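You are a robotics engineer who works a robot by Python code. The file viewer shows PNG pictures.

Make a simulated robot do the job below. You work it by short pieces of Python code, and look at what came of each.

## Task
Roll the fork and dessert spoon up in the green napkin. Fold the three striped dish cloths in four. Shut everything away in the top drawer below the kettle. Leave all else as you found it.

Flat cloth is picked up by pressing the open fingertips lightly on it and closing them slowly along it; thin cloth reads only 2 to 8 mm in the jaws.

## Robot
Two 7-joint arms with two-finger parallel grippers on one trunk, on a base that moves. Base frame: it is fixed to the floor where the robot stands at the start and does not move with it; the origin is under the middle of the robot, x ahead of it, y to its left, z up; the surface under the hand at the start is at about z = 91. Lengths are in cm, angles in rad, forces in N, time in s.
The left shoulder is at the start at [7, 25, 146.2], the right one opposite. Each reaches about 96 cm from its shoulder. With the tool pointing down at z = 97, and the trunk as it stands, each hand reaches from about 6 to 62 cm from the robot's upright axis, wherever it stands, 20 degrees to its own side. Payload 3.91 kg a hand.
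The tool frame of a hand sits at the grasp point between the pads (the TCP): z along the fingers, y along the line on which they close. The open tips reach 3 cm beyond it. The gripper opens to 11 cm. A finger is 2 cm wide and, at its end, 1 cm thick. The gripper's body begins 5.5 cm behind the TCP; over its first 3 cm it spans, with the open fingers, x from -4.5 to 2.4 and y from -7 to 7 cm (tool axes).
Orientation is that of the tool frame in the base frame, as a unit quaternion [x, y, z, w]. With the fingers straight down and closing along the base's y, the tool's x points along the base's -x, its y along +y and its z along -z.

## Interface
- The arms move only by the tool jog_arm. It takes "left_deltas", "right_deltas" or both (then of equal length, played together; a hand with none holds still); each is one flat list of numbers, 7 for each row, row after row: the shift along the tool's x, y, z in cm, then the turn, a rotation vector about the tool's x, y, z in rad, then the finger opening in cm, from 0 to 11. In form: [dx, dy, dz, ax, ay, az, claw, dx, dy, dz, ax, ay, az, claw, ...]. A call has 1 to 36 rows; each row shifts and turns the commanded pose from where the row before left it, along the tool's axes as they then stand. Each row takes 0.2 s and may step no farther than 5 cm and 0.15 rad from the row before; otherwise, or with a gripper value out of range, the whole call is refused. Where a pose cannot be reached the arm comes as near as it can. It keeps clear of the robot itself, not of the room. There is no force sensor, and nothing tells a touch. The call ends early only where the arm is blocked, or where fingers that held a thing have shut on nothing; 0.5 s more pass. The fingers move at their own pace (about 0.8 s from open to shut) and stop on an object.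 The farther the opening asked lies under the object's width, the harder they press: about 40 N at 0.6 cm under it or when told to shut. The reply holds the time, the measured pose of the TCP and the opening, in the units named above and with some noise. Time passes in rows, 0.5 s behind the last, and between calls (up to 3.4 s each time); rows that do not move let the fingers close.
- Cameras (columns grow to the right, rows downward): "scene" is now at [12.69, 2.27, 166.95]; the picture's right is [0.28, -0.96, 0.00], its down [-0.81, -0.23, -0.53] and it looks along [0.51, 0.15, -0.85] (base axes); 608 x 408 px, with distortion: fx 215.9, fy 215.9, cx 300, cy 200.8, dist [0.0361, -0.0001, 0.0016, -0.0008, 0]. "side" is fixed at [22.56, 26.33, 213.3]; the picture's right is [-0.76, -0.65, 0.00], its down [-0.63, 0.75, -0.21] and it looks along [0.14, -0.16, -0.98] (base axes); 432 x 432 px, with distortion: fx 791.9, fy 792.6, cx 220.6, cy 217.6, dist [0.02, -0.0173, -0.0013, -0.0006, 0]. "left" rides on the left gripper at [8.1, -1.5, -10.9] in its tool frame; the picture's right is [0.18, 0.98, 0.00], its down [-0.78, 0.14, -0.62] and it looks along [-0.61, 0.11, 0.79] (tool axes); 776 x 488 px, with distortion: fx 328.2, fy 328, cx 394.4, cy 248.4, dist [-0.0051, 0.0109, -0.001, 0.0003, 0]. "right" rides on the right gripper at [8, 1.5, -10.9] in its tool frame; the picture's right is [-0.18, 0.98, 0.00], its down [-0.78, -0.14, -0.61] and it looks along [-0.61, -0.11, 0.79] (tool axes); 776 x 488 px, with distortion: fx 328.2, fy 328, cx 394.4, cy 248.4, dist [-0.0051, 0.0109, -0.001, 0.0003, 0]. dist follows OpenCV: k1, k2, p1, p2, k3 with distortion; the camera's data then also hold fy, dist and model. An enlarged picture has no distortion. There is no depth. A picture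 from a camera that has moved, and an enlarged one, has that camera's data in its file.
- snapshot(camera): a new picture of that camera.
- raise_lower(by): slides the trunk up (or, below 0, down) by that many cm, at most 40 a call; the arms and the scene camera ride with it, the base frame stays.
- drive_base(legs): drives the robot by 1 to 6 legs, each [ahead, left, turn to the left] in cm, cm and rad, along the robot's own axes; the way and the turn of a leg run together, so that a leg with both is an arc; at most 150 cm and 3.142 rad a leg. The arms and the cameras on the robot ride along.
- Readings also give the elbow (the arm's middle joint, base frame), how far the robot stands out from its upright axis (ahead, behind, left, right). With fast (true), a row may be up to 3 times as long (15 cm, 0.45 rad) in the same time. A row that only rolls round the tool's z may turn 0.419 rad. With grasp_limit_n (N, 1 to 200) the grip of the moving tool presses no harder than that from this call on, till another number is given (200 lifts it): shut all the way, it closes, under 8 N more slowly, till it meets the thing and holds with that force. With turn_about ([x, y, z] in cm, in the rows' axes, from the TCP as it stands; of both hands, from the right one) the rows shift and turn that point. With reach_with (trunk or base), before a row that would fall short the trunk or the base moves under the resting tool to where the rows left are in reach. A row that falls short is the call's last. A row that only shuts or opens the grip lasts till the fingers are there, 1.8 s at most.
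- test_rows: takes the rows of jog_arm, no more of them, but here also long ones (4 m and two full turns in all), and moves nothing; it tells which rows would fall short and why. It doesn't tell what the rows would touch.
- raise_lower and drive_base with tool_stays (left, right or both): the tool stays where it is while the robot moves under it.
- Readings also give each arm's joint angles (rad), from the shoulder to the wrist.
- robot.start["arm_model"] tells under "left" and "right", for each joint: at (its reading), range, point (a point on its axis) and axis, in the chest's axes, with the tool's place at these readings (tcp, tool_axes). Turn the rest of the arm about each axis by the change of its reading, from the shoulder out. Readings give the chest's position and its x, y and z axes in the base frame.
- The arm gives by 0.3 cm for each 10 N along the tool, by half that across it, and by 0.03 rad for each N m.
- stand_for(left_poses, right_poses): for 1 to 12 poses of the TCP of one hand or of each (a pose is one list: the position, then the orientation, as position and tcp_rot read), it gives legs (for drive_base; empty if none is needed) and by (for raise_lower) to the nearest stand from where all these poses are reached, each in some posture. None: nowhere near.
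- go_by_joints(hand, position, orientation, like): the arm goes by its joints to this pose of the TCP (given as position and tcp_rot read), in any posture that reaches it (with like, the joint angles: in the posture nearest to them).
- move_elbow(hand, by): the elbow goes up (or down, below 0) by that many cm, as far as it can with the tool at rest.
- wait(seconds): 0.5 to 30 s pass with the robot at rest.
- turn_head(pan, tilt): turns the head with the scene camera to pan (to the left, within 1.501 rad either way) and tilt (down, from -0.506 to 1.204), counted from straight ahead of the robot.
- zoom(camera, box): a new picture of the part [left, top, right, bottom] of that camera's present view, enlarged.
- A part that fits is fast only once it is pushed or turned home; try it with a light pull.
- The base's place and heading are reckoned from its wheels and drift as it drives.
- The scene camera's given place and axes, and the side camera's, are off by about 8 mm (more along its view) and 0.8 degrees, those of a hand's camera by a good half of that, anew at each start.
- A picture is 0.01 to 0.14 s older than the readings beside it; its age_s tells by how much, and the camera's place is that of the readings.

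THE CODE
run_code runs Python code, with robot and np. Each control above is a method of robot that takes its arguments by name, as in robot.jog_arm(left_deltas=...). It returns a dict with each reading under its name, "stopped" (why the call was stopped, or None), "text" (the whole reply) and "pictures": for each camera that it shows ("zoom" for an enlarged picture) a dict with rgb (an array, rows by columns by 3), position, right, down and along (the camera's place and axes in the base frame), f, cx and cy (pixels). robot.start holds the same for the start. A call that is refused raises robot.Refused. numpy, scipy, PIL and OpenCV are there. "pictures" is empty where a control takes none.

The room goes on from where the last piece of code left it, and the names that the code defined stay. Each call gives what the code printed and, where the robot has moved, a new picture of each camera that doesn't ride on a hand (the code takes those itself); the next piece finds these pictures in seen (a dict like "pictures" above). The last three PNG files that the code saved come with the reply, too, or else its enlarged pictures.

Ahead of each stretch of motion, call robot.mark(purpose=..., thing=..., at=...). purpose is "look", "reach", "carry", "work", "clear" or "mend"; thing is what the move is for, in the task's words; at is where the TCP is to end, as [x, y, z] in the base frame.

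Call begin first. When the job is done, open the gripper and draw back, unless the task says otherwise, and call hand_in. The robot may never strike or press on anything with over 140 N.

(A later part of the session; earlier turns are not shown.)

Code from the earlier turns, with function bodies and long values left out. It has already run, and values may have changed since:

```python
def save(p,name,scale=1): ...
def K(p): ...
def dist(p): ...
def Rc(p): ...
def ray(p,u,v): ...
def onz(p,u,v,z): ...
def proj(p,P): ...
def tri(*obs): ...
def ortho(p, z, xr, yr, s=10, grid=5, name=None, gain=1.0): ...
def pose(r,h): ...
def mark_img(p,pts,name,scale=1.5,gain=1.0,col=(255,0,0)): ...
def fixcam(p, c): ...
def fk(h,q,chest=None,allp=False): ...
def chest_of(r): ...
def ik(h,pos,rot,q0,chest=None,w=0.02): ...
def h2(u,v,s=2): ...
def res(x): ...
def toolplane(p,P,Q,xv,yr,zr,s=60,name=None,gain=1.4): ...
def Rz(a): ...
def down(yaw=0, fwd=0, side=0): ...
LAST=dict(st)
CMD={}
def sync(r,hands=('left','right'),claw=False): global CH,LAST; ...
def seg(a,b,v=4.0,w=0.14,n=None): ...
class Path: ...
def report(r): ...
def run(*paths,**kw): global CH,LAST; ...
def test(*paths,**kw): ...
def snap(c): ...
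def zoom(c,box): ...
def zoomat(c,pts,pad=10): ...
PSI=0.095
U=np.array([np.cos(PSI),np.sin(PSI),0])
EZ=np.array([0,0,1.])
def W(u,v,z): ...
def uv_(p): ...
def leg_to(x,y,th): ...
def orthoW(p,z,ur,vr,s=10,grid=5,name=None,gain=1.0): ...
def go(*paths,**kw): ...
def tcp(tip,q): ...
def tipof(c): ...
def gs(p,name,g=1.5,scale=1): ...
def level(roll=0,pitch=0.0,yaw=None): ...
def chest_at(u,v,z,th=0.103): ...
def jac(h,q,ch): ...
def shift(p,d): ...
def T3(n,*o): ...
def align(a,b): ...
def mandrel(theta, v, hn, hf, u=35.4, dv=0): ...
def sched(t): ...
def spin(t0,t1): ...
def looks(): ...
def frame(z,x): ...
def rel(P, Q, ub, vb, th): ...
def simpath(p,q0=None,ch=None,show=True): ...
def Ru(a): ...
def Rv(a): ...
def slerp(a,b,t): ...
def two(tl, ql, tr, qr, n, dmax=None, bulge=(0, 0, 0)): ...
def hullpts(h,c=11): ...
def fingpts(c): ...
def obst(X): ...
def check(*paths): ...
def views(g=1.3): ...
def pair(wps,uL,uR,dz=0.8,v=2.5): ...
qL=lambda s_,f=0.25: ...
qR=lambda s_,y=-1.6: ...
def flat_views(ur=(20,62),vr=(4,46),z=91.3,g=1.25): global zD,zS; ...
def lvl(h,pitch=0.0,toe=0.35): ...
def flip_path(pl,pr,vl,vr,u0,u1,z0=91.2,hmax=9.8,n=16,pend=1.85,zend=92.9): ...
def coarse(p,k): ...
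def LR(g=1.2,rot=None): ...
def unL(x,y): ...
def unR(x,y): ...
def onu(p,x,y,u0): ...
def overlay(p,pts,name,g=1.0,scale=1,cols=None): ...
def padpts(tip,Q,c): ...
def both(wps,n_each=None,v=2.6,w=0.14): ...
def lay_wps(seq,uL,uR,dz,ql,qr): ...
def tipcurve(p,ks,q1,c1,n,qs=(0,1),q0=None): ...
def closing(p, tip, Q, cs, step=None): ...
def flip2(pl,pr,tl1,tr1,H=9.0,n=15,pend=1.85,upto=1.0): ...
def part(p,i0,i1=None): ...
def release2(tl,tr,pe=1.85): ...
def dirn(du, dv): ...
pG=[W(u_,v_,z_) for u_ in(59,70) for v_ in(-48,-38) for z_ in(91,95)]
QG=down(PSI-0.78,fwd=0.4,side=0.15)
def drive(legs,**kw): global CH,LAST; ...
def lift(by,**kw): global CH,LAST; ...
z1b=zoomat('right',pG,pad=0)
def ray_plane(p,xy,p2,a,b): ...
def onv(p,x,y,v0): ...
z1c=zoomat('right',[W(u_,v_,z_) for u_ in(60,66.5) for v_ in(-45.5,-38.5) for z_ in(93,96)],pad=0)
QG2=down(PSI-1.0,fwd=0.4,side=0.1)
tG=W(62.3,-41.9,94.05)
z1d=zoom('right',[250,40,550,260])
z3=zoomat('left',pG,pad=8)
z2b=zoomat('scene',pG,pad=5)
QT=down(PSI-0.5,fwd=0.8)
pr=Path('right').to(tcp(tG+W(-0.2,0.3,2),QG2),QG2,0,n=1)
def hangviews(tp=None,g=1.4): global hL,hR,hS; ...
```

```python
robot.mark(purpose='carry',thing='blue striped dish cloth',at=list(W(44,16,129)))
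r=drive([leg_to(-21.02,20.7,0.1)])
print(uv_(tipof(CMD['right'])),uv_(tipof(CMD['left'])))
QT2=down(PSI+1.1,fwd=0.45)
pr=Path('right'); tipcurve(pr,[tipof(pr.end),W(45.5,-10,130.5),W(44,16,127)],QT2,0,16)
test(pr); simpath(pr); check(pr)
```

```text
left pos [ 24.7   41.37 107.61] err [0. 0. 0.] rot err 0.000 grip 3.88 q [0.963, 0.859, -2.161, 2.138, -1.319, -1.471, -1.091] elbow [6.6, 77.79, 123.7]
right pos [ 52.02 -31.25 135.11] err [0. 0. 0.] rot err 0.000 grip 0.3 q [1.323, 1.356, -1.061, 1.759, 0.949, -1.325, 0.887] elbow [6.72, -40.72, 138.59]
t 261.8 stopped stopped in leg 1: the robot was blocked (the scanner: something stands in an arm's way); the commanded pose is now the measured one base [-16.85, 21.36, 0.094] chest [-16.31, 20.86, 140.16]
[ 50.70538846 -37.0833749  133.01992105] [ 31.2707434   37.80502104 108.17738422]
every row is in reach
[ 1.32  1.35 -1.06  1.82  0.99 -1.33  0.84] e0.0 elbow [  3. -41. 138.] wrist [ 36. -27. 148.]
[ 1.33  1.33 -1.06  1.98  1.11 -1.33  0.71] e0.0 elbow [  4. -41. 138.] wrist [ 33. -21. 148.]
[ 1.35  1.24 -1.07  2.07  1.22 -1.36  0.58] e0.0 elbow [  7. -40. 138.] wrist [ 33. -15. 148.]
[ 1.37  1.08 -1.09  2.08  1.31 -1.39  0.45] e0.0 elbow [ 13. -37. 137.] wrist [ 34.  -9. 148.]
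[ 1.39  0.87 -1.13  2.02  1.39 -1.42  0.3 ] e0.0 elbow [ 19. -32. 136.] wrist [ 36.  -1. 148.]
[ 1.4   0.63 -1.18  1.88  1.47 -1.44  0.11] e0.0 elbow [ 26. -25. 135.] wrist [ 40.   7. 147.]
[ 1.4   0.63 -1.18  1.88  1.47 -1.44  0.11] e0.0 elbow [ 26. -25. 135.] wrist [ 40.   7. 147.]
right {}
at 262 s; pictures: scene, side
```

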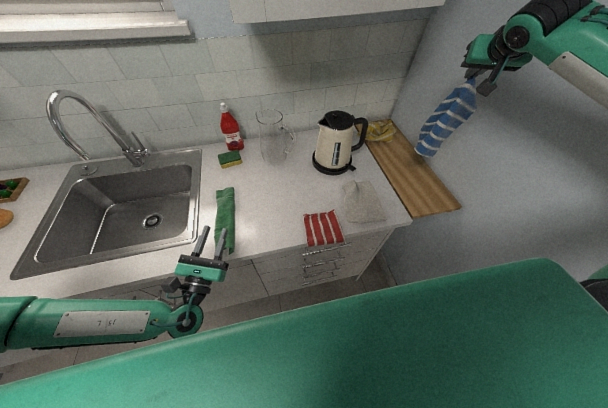

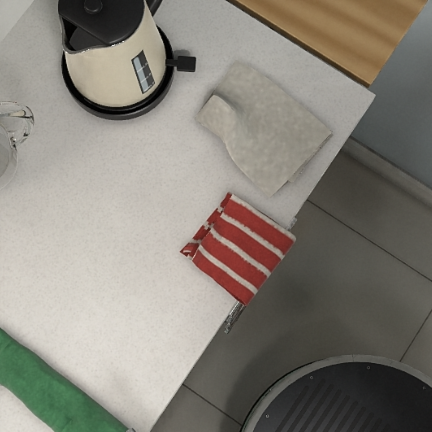

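```python
print(LAST['text'])
Qm=down(PSI+0.1,fwd=0.4)
pr=Path('right'); t0=tipof(pr.end)
tipcurve(pr,[t0,W(50.5,-28,132.5),W(49.5,-17,131.5)],Qm,0,6)
tipcurve(pr,[tipof(pr.end),W(48.5,0,129.5),W(48,16,127)],QT2,0,10)
test(pr); o=simpath(pr,show=False); print([tuple(x[2].round(1)) for x in o[:8]]); print(o[-1]); check(pr)
```

```text
time_s: 261.8
left_position: [24.7, 41.37, 107.61]
left_tcp_rot: [0.628, -0.104, 0.767, 0.077]
left_grip_width: 3.88
left_joint angles: [0.963, 0.859, -2.161, 2.138, -1.319, -1.471, -1.091]
left_elbow: [6.6, 77.79, 123.7]
right_position: [52.02, -31.25, 135.11]
right_tcp_rot: [0.185, 0.902, -0.08, 0.381]
right_grip_width: 0.3
right_joint angles: [1.323, 1.356, -1.061, 1.759, 0.949, -1.325, 0.887]
right_elbow: [6.72, -40.72, 138.59]
trunk travel left (down, up): [-83.7, 10.3]
robot x, y, heading: [-16.85, 21.36, 0.094]
stands out: [66.0, 29.0, 62.0, 71.0]
chest position: [-16.31, 20.86, 140.16]
chest axes: [[0.995, 0.0999, -0.0029], [-0.0999, 0.995, 0.0009], [0.003, -0.0006, 1.0]]
head pan, tilt: [-0.201, 0.951]
stopped in leg 1: the robot was blocked (the scanner: something stands in an arm's way); the commanded pose is now the measured one
every row is in reach
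[(np.float64(4.4), np.float64(-41.0), np.float64(138.3)), (np.float64(5.8), np.float64(-40.5), np.float64(138.3)), (np.float64(7.3), np.float64(-39.9), np.float64(138.2)), (np.float64(9.0), np.float64(-39.2), np.float64(138.1)), (np.float64(10.8), np.float64(-38.4), np.float64(138.1)), (np.float64(12.6), np.float64(-37.3), np.float64(138.0)), (np.float64(13.7), np.float64(-36.7), np.float64(137.7)), (np.float64(14.9), np.float64(-35.9), np.float64(137.4))]
(array([ 1.3825611 ,  0.57865093, -1.14224971,  1.74302552,  1.45582369,
       -1.46686636,  0.01569152]), np.float64(0.0004655890553100932), array([ 26.56175616, -22.99278652, 134.46124202]), array([ 43.65270199,   7.4732131 , 146.8000661 ]))
right {}
at 262 s; pictures: scene, side
```

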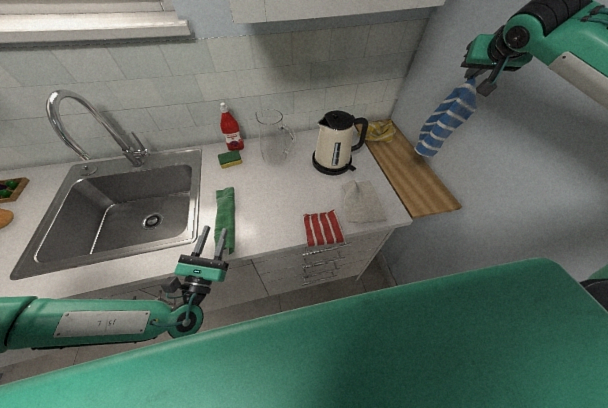

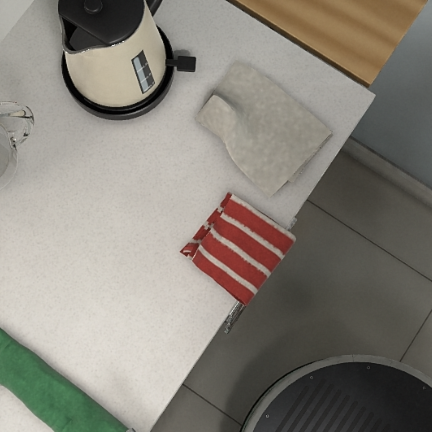

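```python
r=go(pr)
r=drive([leg_to(-21.02,20.7,0.1)])
print(uv_(tipof(CMD['right'])),uv_(tipof(CMD['left'])))
r=robot.wait(seconds=0.5); hangviews()
```

```text
left pos [ 24.66  41.44 107.62] err [-0.04  0.07  0.01] rot err 0.002 grip 3.88 q [0.962, 0.86, -2.161, 2.14, -1.321, -1.473, -1.093] elbow [6.5, 77.8, 123.6]
right pos [ 45.79  19.35 129.69] err [ 0.    0.08 -0.01] rot err 0.004 grip 0.29 q [1.377, 0.588, -1.131, 1.763, 1.456, -1.47, 0.023] elbow [28.4, -20.39, 134.39]
t 265.7 stopped None base [-16.85, 21.36, 0.094] chest [-16.26, 21.02, 140.15]
left pos [ 20.29  41.01 107.62] err [0. 0. 0.] rot err 0.000 grip 3.88 q [0.962, 0.86, -2.161, 2.14, -1.319, -1.473, -1.093] elbow [2.11, 77.2, 123.61]
right pos [ 41.52  19.06 129.8 ] err [0. 0. 0.] rot err 0.000 grip 0.29 q [1.377, 0.586, -1.131, 1.759, 1.456, -1.471, 0.023] elbow [24.49, -20.83, 134.4]
t 267.2 stopped None base [-20.75, 20.53, 0.107] chest [-20.61, 20.37, 140.16]
[ 43.73162387  16.20312092 127.10041794] [ 26.85073563  37.87636998 108.18738315]
at 268 s; pictures: scene, side, a.png, b.png, c.png
```

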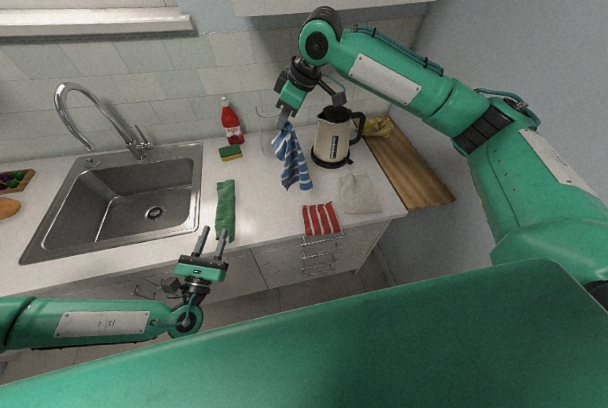

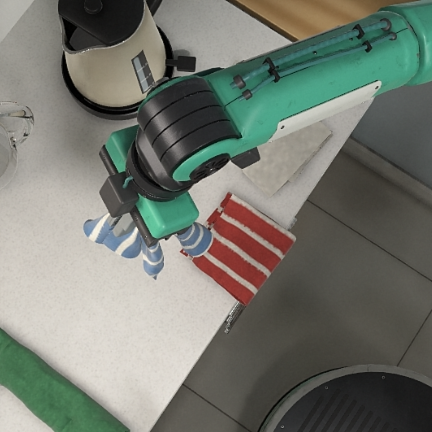

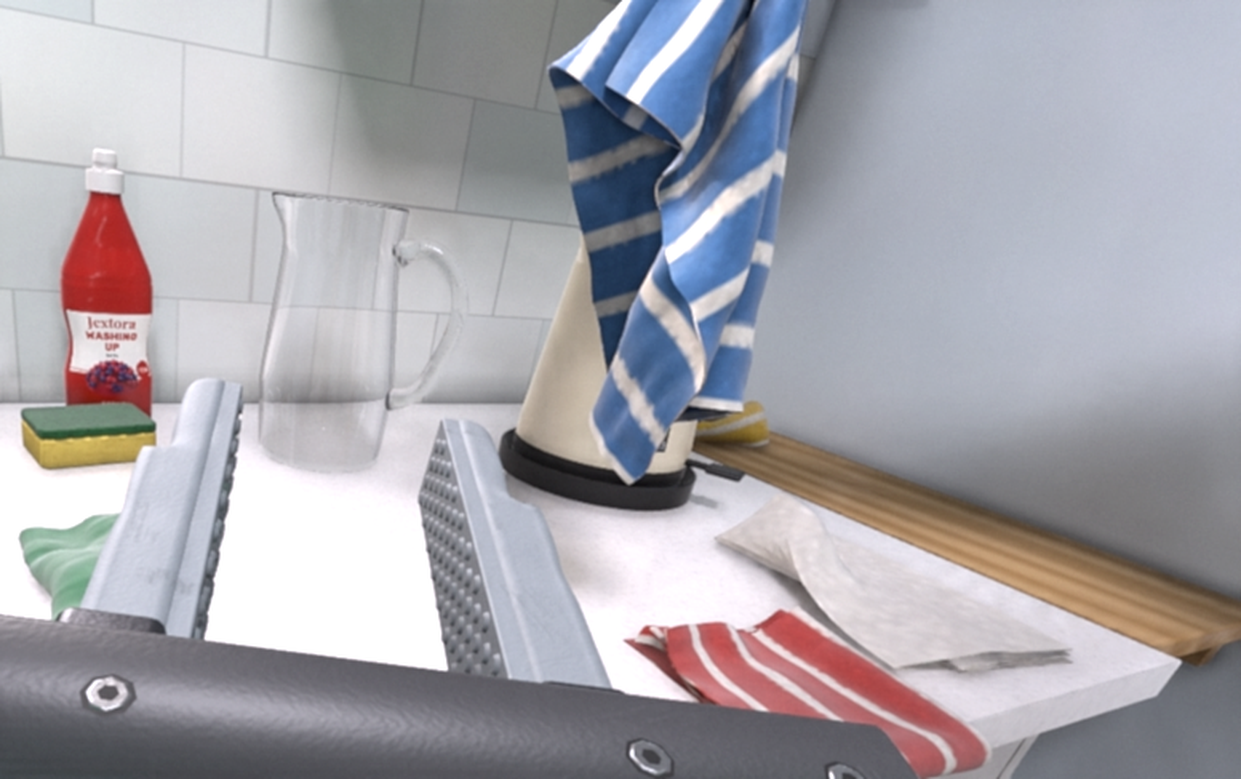

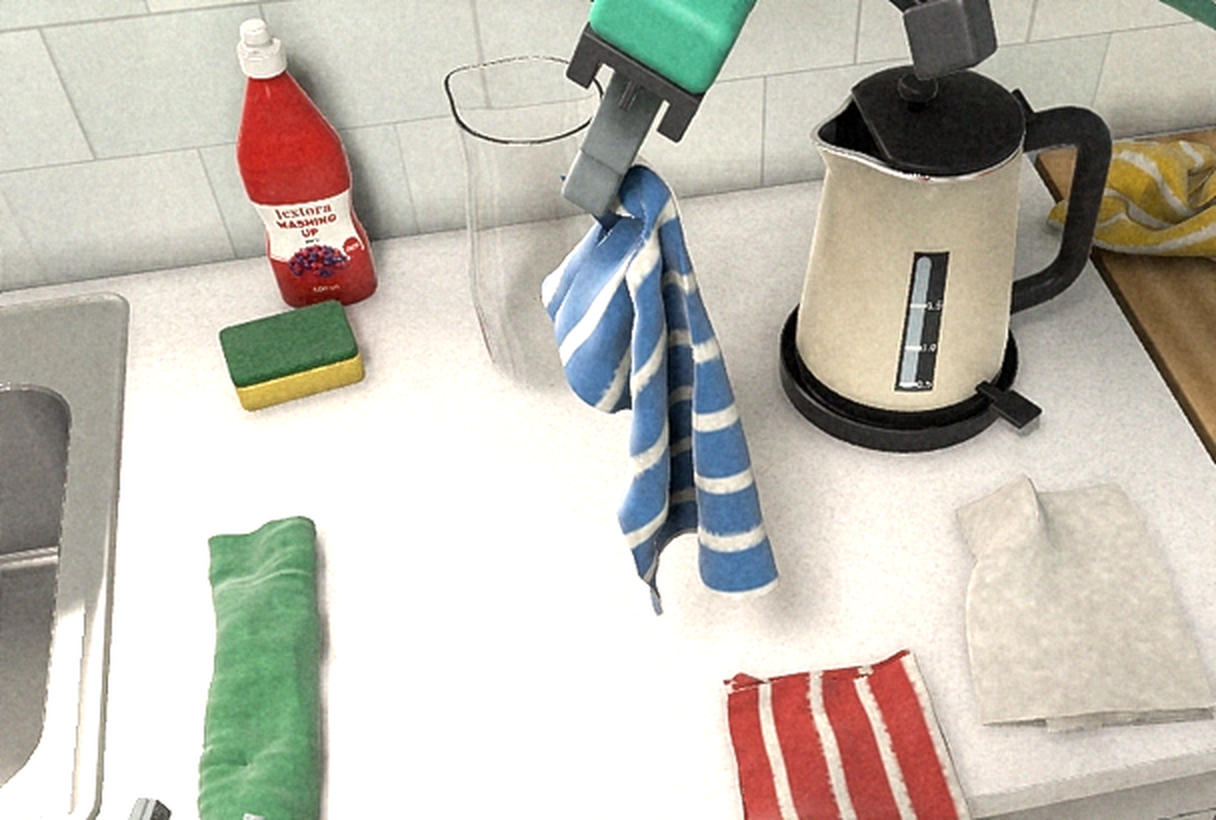

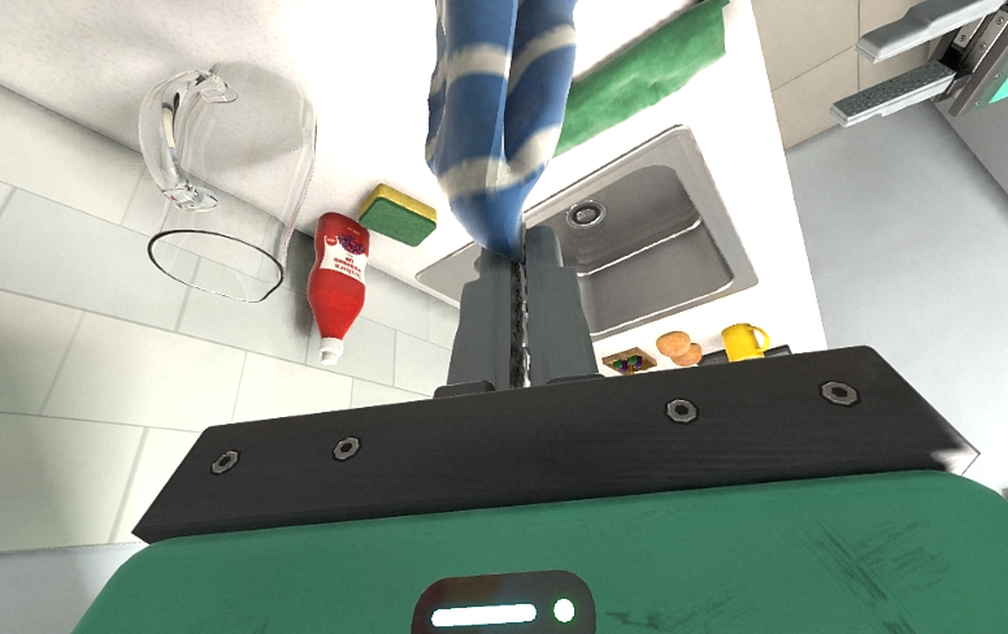

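```python
H1=T3('H1',(hL,*h2(629,484,1.6)),(hS,*h2(660,613,2)))
bx=[H1+W(a,b,c) for a in(-5,5) for b in(-4,4) for c in(-1.5,9)]
aL=zoomat('left',bx,pad=0); aS=zoomat('scene',bx,pad=0); aD=zoomat('side',bx,pad=0)
gs(aL,'a.png',1.1,1.4); gs(aS,'b.png',1.2,1.8); gs(aD,'c.png',1.1,1.6)
```

```text
H1 [ 40.4  15.1 100.9] [0.43, 0.43]
at 271 s; pictures: a.png, b.png, c.png
```

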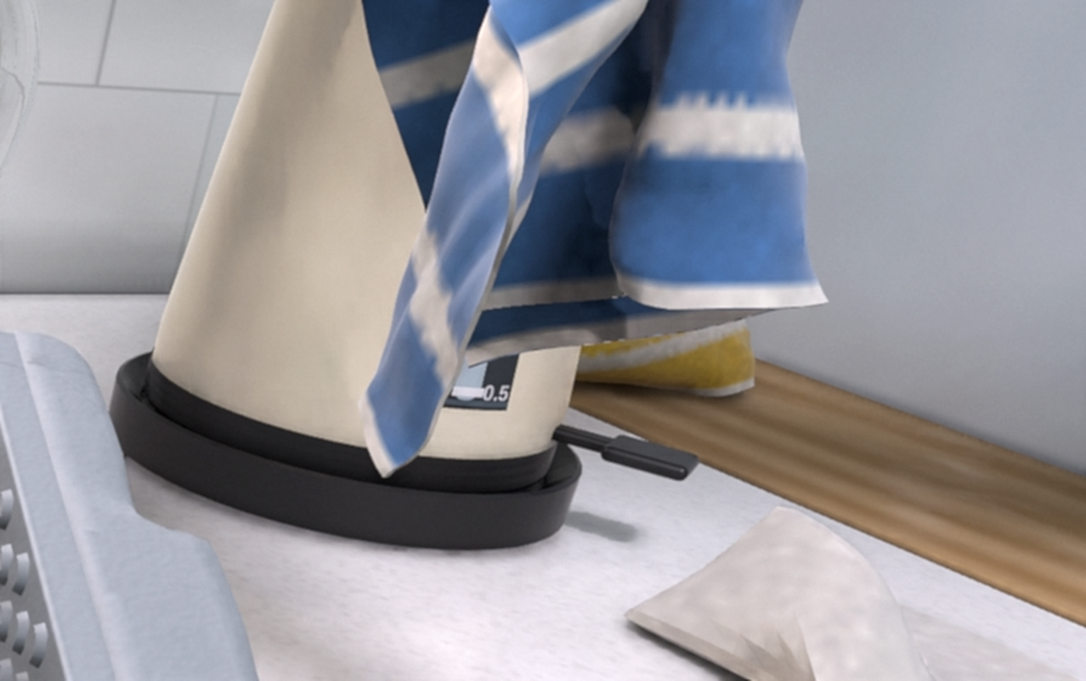

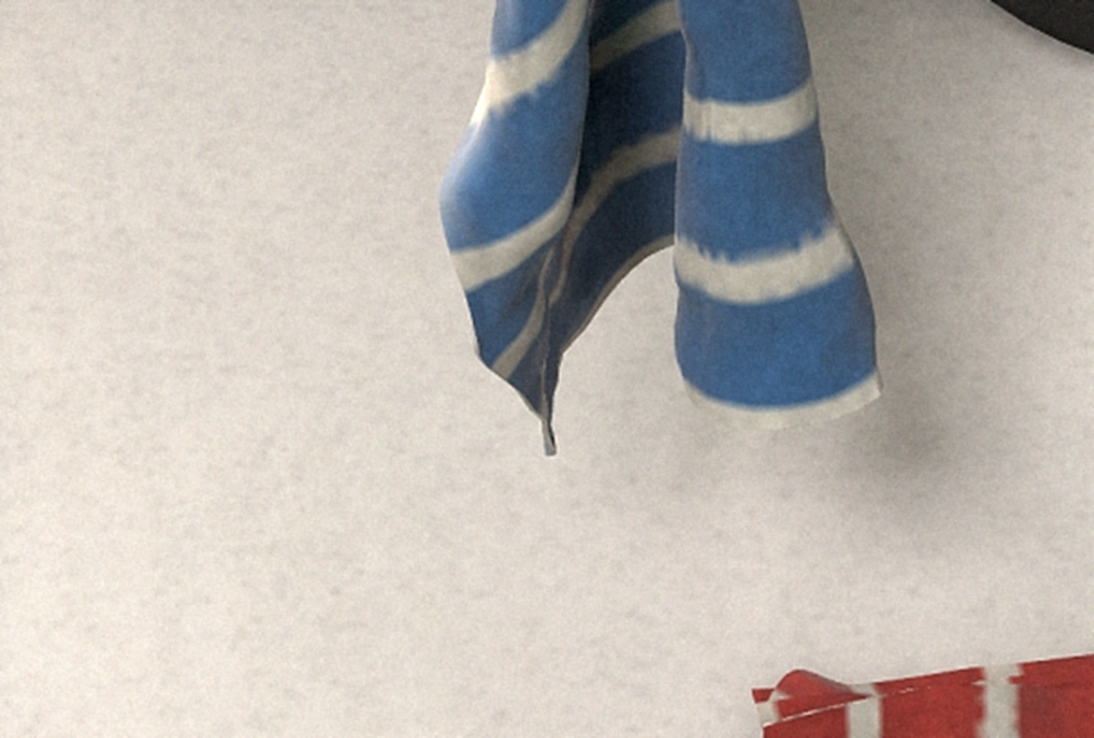

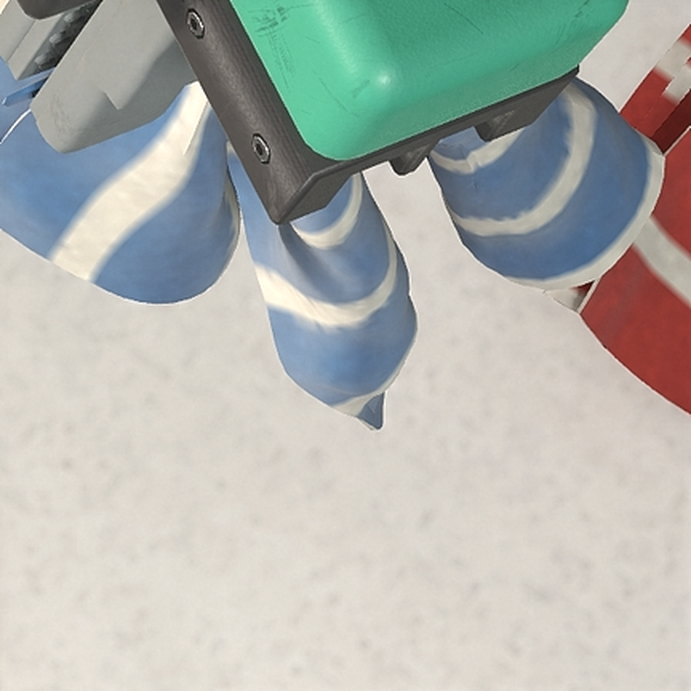

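```python
H1=T3('H1',(aL,*h2(385,476,1.4)),(aS,*h2(550,457,1.8)))
T3('H1 side',(aL,*h2(385,476,1.4)),(aD,*h2(380,430,1.6)))
T3('s7',(aL,*h2(452,372,1.4)),(aS,*h2(500,372,1.8)))
T3('s6',(aL,*h2(516,170,1.4)),(aS,*h2(456,270,1.8)))
T3('hem kink',(aL,*h2(360,405,1.4)),(aS,*h2(560,355,1.8)))
T3('H2',(aL,*h2(828,302,1.4)),(aS,*h2(880,393,1.8)))
bx=[H1+W(a,b,c) for a in(-2.5,3.5) for b in(-2.5,2.5) for c in(-1,5)]
aL=zoomat('left',bx,pad=0); aS=zoomat('scene',bx,pad=0)
gs(aL,'a.png',1.1,1.4); gs(aS,'b.png',1.5,1.8); print(uv_(aL['position']),uv_(aS['position']))
```

```text
H1 [ 41.6  15.4 100.9] [0.1, 0.1]
H1 side [ 40.2  16.2 101.4] [0.52, 0.52]
s7 [ 40.8  16.  104. ] [0.59, 0.59]
s6 [ 40.1  16.7 108.2] [0.61, 0.61]
hem kink [ 43.6  14.8 101.8] [0.06, 0.06]
H2 [ 38.    9.  105.9] [0.01, 0.01]
[ 13.37625012  43.94944844 112.90527249] [ -5.41788047  20.72605263 161.38379631]
at 271 s; pictures: a.png, b.png
```

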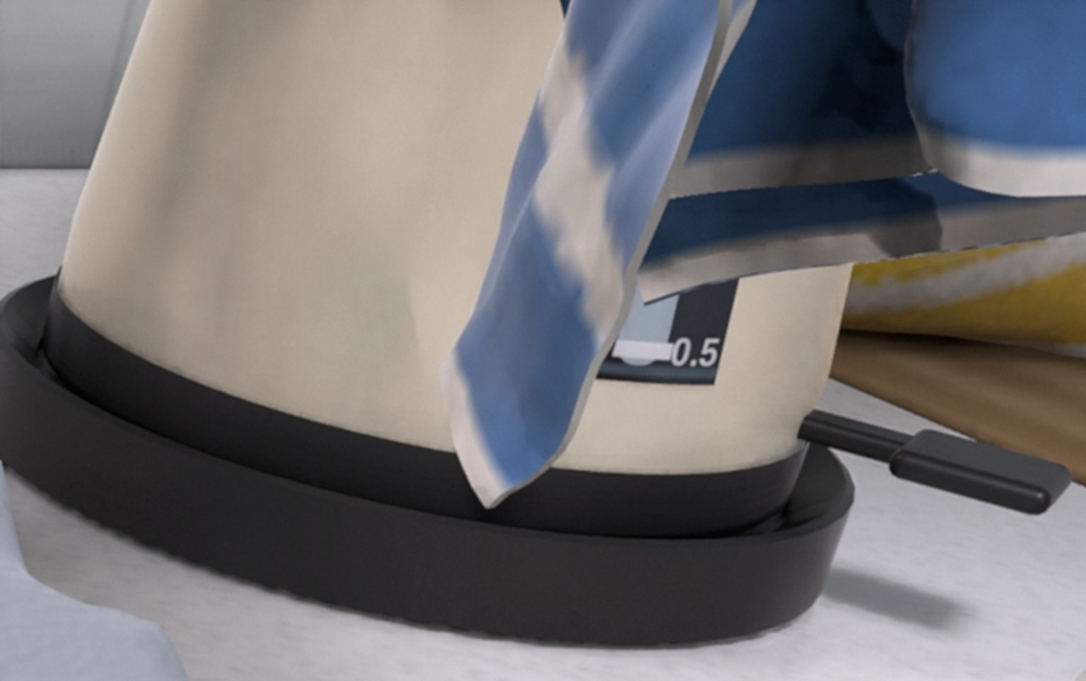

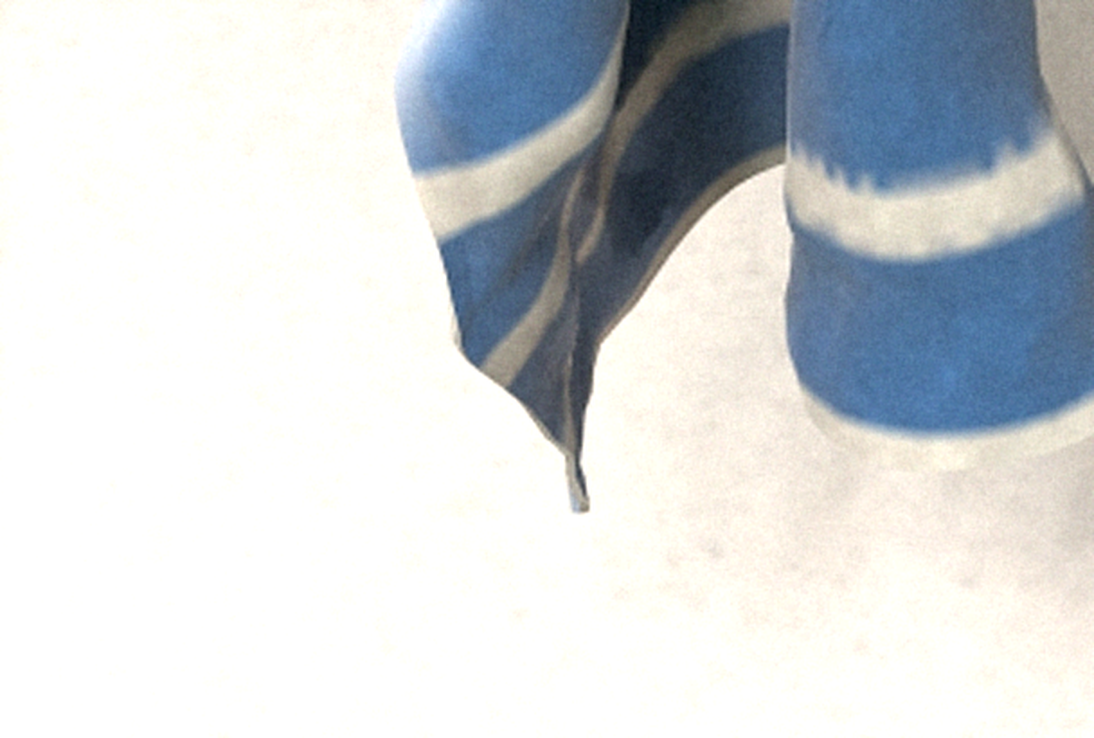

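```python
QLp=Rz(-0.15)*Rv(-0.2)*frame(U,EZ)
tH=W(42.3,15.4,102.3)
pre=tH-QLp.apply([0,0,5.5])
pl=Path('left'); tipcurve(pl,[tipof(pl.end),W(30,24,104),pre-QLp.apply([0,0,2.5]),pre],QLp,4.0,9)
pc=Path('left',pl.end).to(tcp(tH,QLp),QLp); check(pl,Path('right').hold(1)); check(pc)
robot.mark(purpose='reach',thing='blue striped dish cloth',at=list(tcp(tH,QLp)))
r=go(pl)
bL=zoom('left',[280,40,560,260]); overlay(bL,padpts(tH,QLp,4.0)+[H1],'a.png',1.0,1.4)
bS=zoomat('scene',[H1+W(a,b,c) for a in(-8,4) for b in(-5,5) for c in(-1,7)],pad=0); gs(bS,'b.png',1.3,1.8)
```

```text
left {'counter': 4.1}
right {}
between 27.4
left {'counter': 3.0}
left pos [ 32.42  19.82 100.62] err [0.09 0.02 0.01] rot err 0.005 grip 3.88 q [0.798, 0.195, -1.881, 1.538, -1.038, -1.553, -1.178] elbow [10.6, 54.7, 112.0]
right pos [ 41.71  18.95 129.7 ] err [ 0.19 -0.11 -0.1 ] rot err 0.002 grip 0.29 q [1.379, 0.586, -1.131, 1.763, 1.456, -1.471, 0.024] elbow [24.61, -20.8, 134.4]
t 274.3 stopped None base [-20.71, 20.53, 0.107] chest [-20.28, 20.27, 140.15]
at 275 s; pictures: scene, side, a.png, b.png
```

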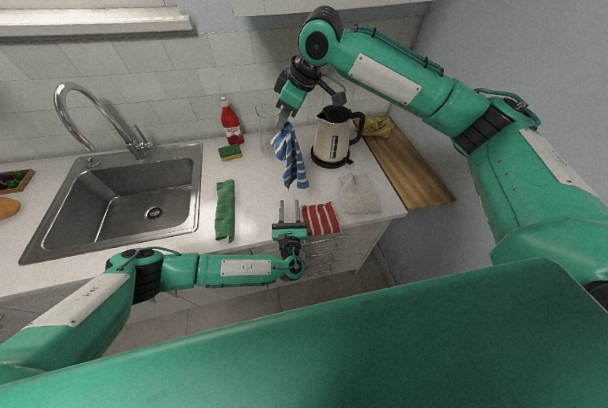

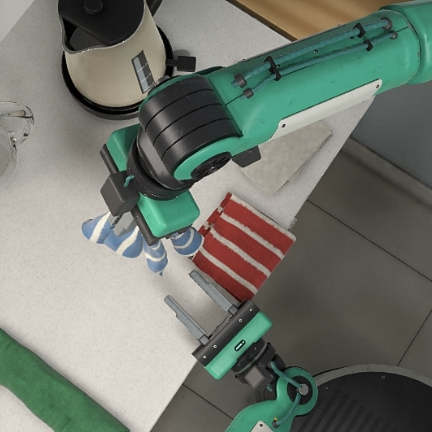

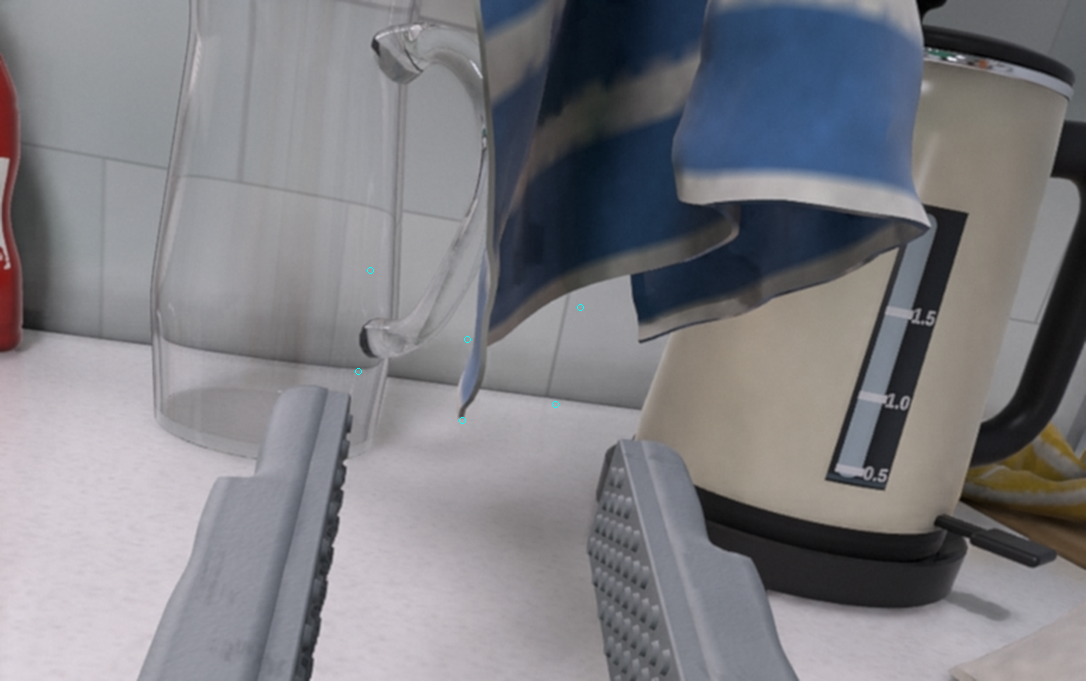

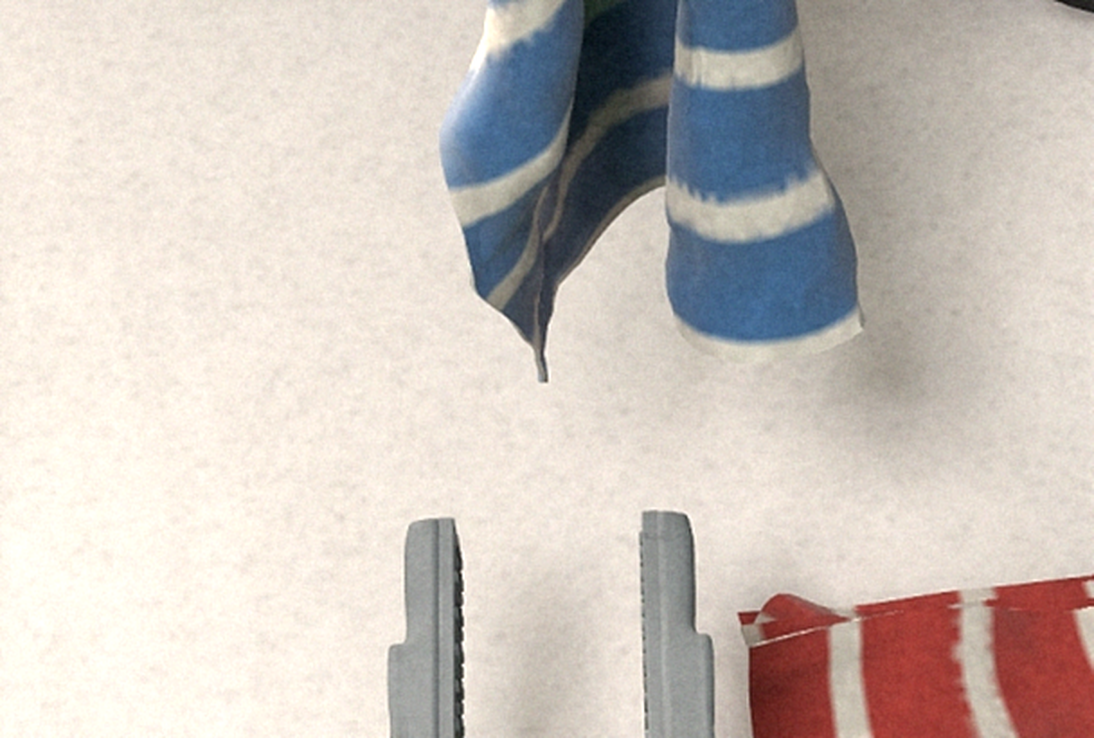

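```python
tH=W(42.7,15.25,102.15)
pl=Path('left').to(tcp(tH-QLp.apply([0,0,0.8]),QLp),QLp,3.6,v=1.7).to(tcp(tH,QLp),QLp,3.0,n=1)
closing(pl,tH,QLp,[2.0,1.0,0,0,0])
r=go(pl)
bL=zoom('left',[280,40,560,260]); gs(bL,'a.png',1.1,1.4)
bS=zoomat('scene',[H1+W(a,b,c) for a in(-8,4) for b in(-5,5) for c in(-1,7)],pad=0); gs(bS,'b.png',1.3,1.8)
```

```text
left pos [ 38.25  19.41 101.6 ] err [ 0.15  0.02 -0.06] rot err 0.003 grip 0.19 q [0.843, 0.162, -1.824, 1.428, -0.993, -1.45, -1.143] elbow [12.19, 53.49, 113.31]
right pos [ 41.72  18.94 129.69] err [ 0.2  -0.12 -0.11] rot err 0.002 grip 0.29 q [1.379, 0.588, -1.131, 1.763, 1.456, -1.471, 0.026] elbow [24.61, -20.8, 134.4]
t 277.2 stopped None base [-20.71, 20.53, 0.107] chest [-20.25, 20.26, 140.15]
at 277 s; pictures: scene, side, a.png, b.png
```

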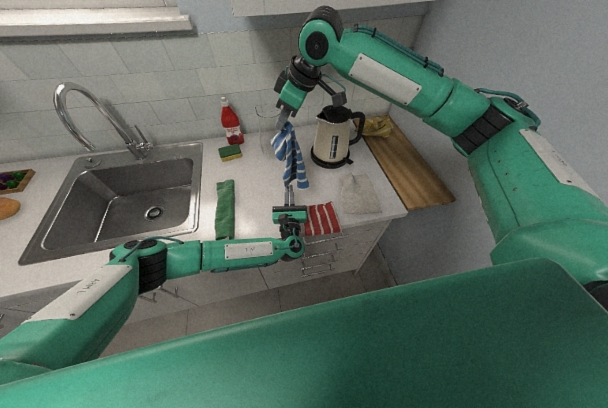

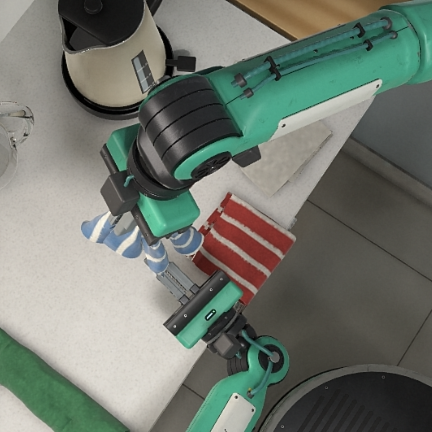

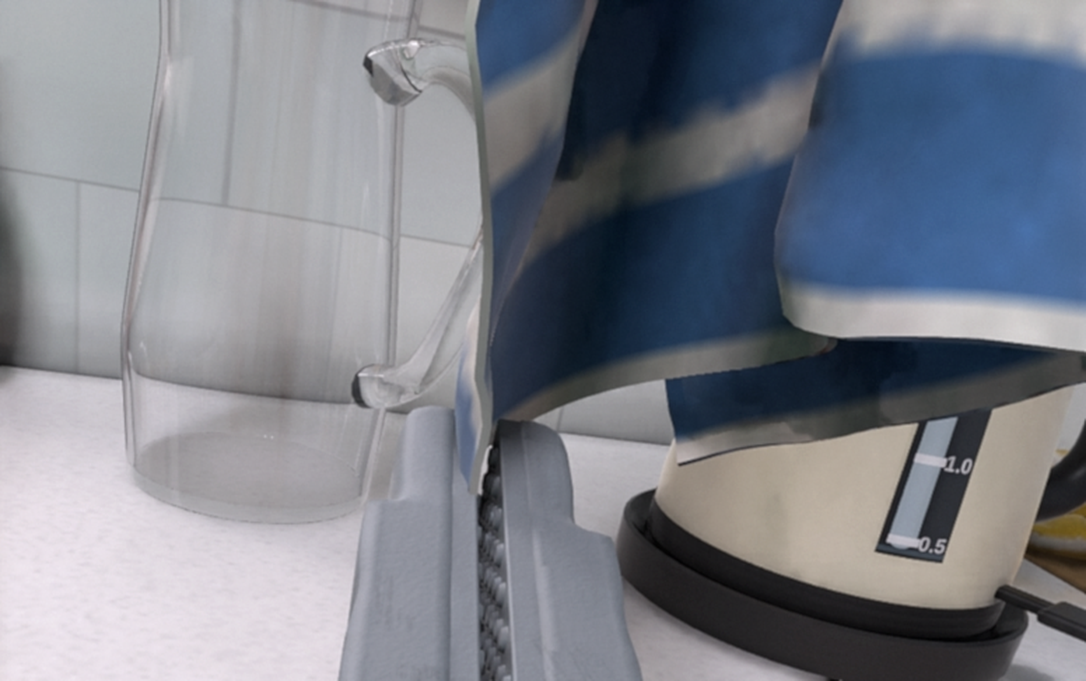

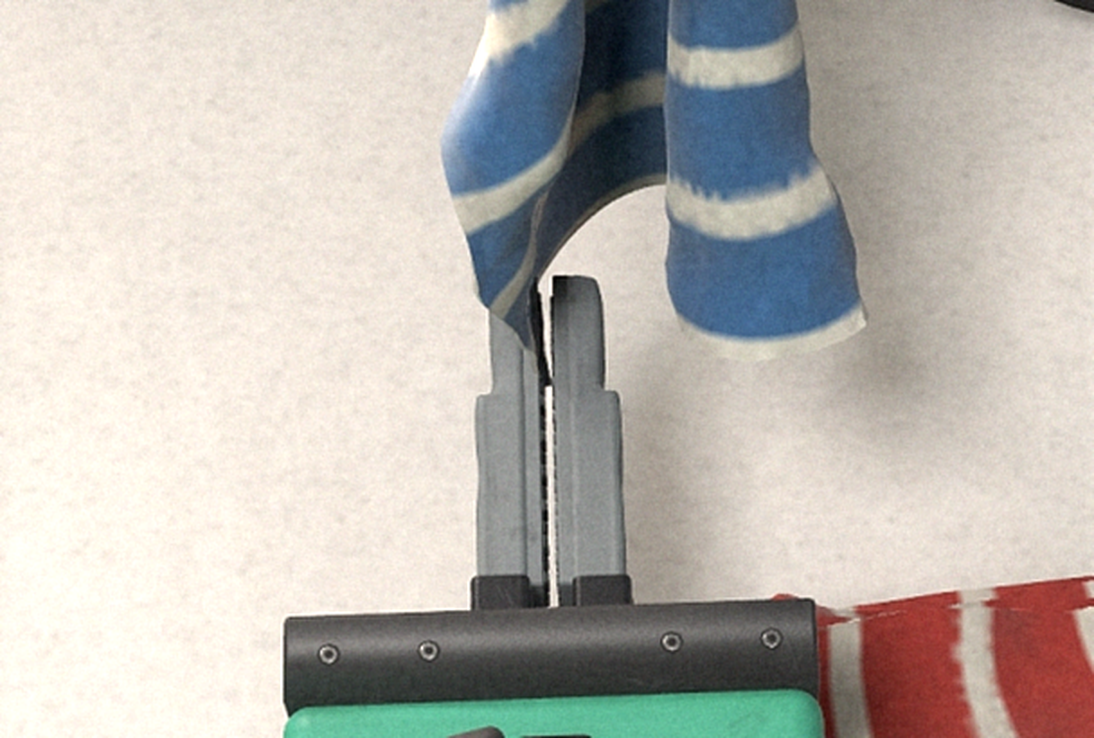

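```python
def ldown(yaw,pitch): return Rz(yaw)*Rv(pitch)*frame(U,EZ)   # camera-up level pose pitched down
for yaw,pt,tl in[(-0.15,1.5,(34,27,131)),(-0.6,1.5,(34,27,131)),(-1.0,1.3,(34,24,131)),(-0.6,1.1,(34,27,131))]:
    Q=ldown(yaw,pt); pl=Path('left'); tipcurve(pl,[tipof(pl.end),W(37,22,109),W(34,27,120),W(*tl)],Q,0,15)
    print(yaw,pt,robot.test_rows(left_deltas=pl.rows())['text']); o=simpath(pl,show=False); print(o[-1][0].round(2),o[-1][2].round(0))
# end of first fold for both, to see joint room
for s_ in(0,0.55):
    Q=Ru(-s_)*ldown(0,1.57); p2=Path('left'); Q0=ldown(-0.15,1.5); tipcurve(p2,[tipof(p2.end),W(34,27,120),W(34,27,131)],Q0,0,15); p2.to(tcp(W(29,28,93),Q),Q); o=simpath(p2,show=False); print(s_,Q.apply([0,0,1]).round(2),o[-1][0].round(2),o[-1][1])
```

```text
-0.15 1.5 every row is in reach
[ 1.45  0.36 -1.08  1.83  1.5  -2.01 -1.89] [ 26.  60. 137.]
-0.6 1.5 every row is in reach
[ 1.62  0.44 -1.29  1.83  1.64 -1.8  -2.35] [ 25.  63. 143.]
-1.0 1.3 every row is in reach
[ 1.88  0.51 -1.6   1.91  1.76 -1.34 -2.74] [ 22.  65. 151.]
-0.6 1.1 every row is in reach
[ 1.67  0.62 -1.38  2.11  1.4  -1.45 -2.24] [ 21.  69. 144.]
0 [ 0.  0. -1.] [ 0.91  0.45 -1.44  1.78  0.96 -1.52 -1.85] 0.00033909379660370303
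0.55 [ 0.05 -0.52 -0.85] [ 0.66  0.66 -1.17  1.82  1.17 -1.06 -2.21] 0.0007774056839507902
at 277 s; pictures: scene, side
```

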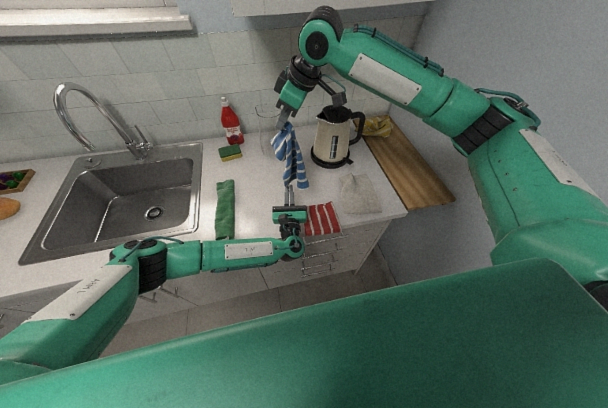

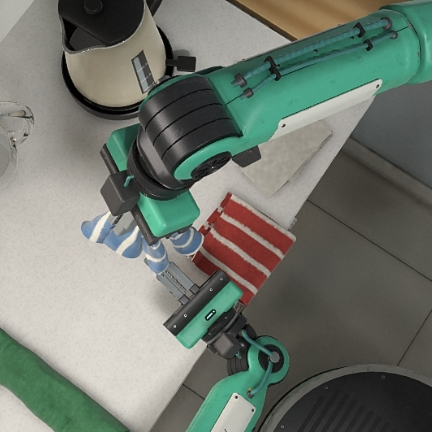

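```python
QLs=ldown(-0.8,1.45); QRs=down(PSI+1.6,fwd=0.8)
pl,pr=two(W(34,29,132),QLs,W(45.5,15,120),down(PSI+1.5,fwd=0.65),14,dmax=2.0)
for i in(0,3,6,9,13): print(uv_(tipof(pl.L[i])).round(1),uv_(tipof(pr.L[i])).round(1))
test(pl,pr); simpath(pl); simpath(pr); check(pl,pr)
```

```text
[ 41.2  17.1 103.6] [ 44.7  15.2 127.4]
[ 37.5  22.  108.8] [ 46.9  13.  127. ]
[ 35.   25.7 115.3] [ 47.9  12.  125.4]
[ 33.8  28.  122.4] [ 47.7  12.4 123.1]
[ 34.  29. 132.] [ 45.5  15.  120. ]
every row is in reach
[ 0.88  0.26 -1.82  1.62 -0.88 -1.41 -1.26] e0.0 elbow [ 18.  56. 115.] wrist [ 20.  21. 102.]
[ 0.99  0.42 -1.81  1.93 -0.58 -1.36 -1.47] e0.0 elbow [ 19.  62. 119.] wrist [ 18.  26. 110.]
[ 1.14  0.54 -1.78  2.16 -0.19 -1.33 -1.66] e0.0 elbow [ 20.  66. 125.] wrist [ 17.  30. 119.]
[ 1.32  0.62 -1.71  2.28  0.28 -1.31 -1.84] e0.0 elbow [ 20.  69. 132.] wrist [ 18.  32. 128.]
[ 1.5   0.66 -1.61  2.28  0.79 -1.3  -2.05] e0.0 elbow [ 20.  70. 138.] wrist [ 21.  33. 137.]
[ 1.63  0.65 -1.51  2.18  1.26 -1.38 -2.29] e0.0 elbow [ 21.  70. 142.] wrist [ 25.  33. 144.]
[ 1.72  0.59 -1.44  1.99  1.6  -1.54 -2.5 ] e0.0 elbow [ 22.  68. 146.] wrist [ 29.  32. 151.]
[ 1.75  0.54 -1.42  1.88  1.73 -1.65 -2.59] e0.0 elbow [ 23.  66. 147.] wrist [ 32.  31. 154.]
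[ 1.38  0.59 -1.12  1.72  1.48 -1.46 -0.04] e0.0 elbow [ 23. -23. 134.] wrist [ 41.   6. 147.]
[ 1.36  0.61 -1.1   1.67  1.52 -1.45 -0.18] e0.0 elbow [ 22. -24. 134.] wrist [ 42.   4. 147.]
[ 1.34  0.62 -1.08  1.62  1.55 -1.43 -0.3 ] e0.0 elbow [ 22. -25. 133.] wrist [ 44.   2. 146.]
[ 1.31  0.63 -1.07  1.59  1.58 -1.41 -0.4 ] e0.0 elbow [ 21. -25. 132.] wrist [ 45.   1. 144.]
[ 1.27  0.63 -1.06  1.58  1.6  -1.38 -0.48] e0.0 elbow [ 21. -25. 131.] wrist [ 46.   0. 142.]
[ 1.23  0.63 -1.06  1.58  1.61 -1.36 -0.55] e0.0 elbow [ 21. -25. 130.] wrist [ 46.   0. 140.]
[ 1.2   0.63 -1.06  1.6   1.62 -1.33 -0.6 ] e0.0 elbow [ 20. -25. 129.] wrist [ 45.   1. 138.]
[ 1.18  0.62 -1.06  1.61  1.63 -1.31 -0.62] e0.0 elbow [ 20. -25. 128.] wrist [ 45.   2. 138.]
left {'counter': 6.2}
right {}
between 16.3
at 277 s; pictures: scene, side
```

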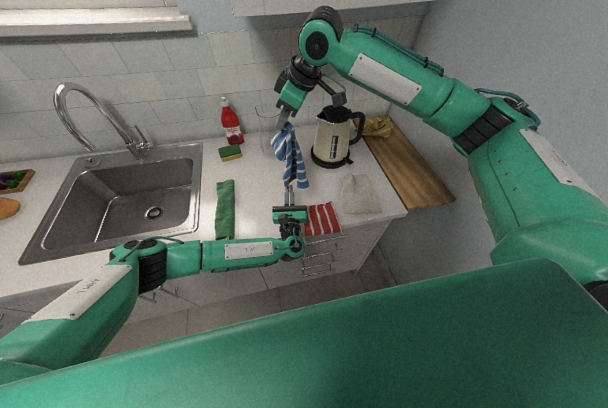

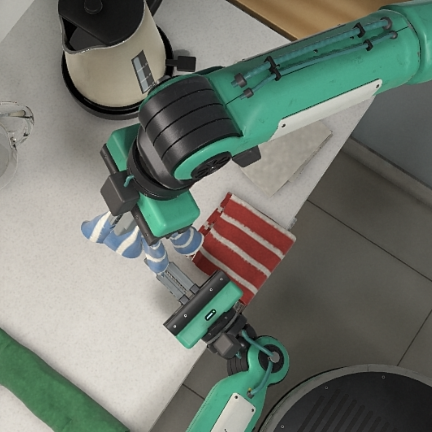

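```python
robot.mark(purpose='carry',thing='blue striped dish cloth',at=list(pl.end[0]))
r=go(pl,pr)
gs(zoomat('scene',[W(a,b,c) for a in(28,52) for b in(5,38) for c in(95,135)],pad=0),'a.png',1.4,2)
LR(1.2)
```

```text
left pos [ 30.94  32.35 134.96] err [ 0.12  0.02 -0.02] rot err 0.004 grip 0.19 q [1.759, 0.531, -1.426, 1.881, 1.733, -1.646, -2.576] elbow [16.19, 68.0, 147.19]
right pos [ 44.11  17.26 122.27] err [ 0.19 -0.17 -0.12] rot err 0.005 grip 0.29 q [1.164, 0.628, -1.042, 1.623, 1.623, -1.318, -0.621] elbow [21.88, -22.59, 128.0]
t 281.1 stopped None base [-20.71, 20.53, 0.107] chest [-20.21, 20.31, 140.21]
at 282 s; pictures: scene, side, a.png, LR.png
```

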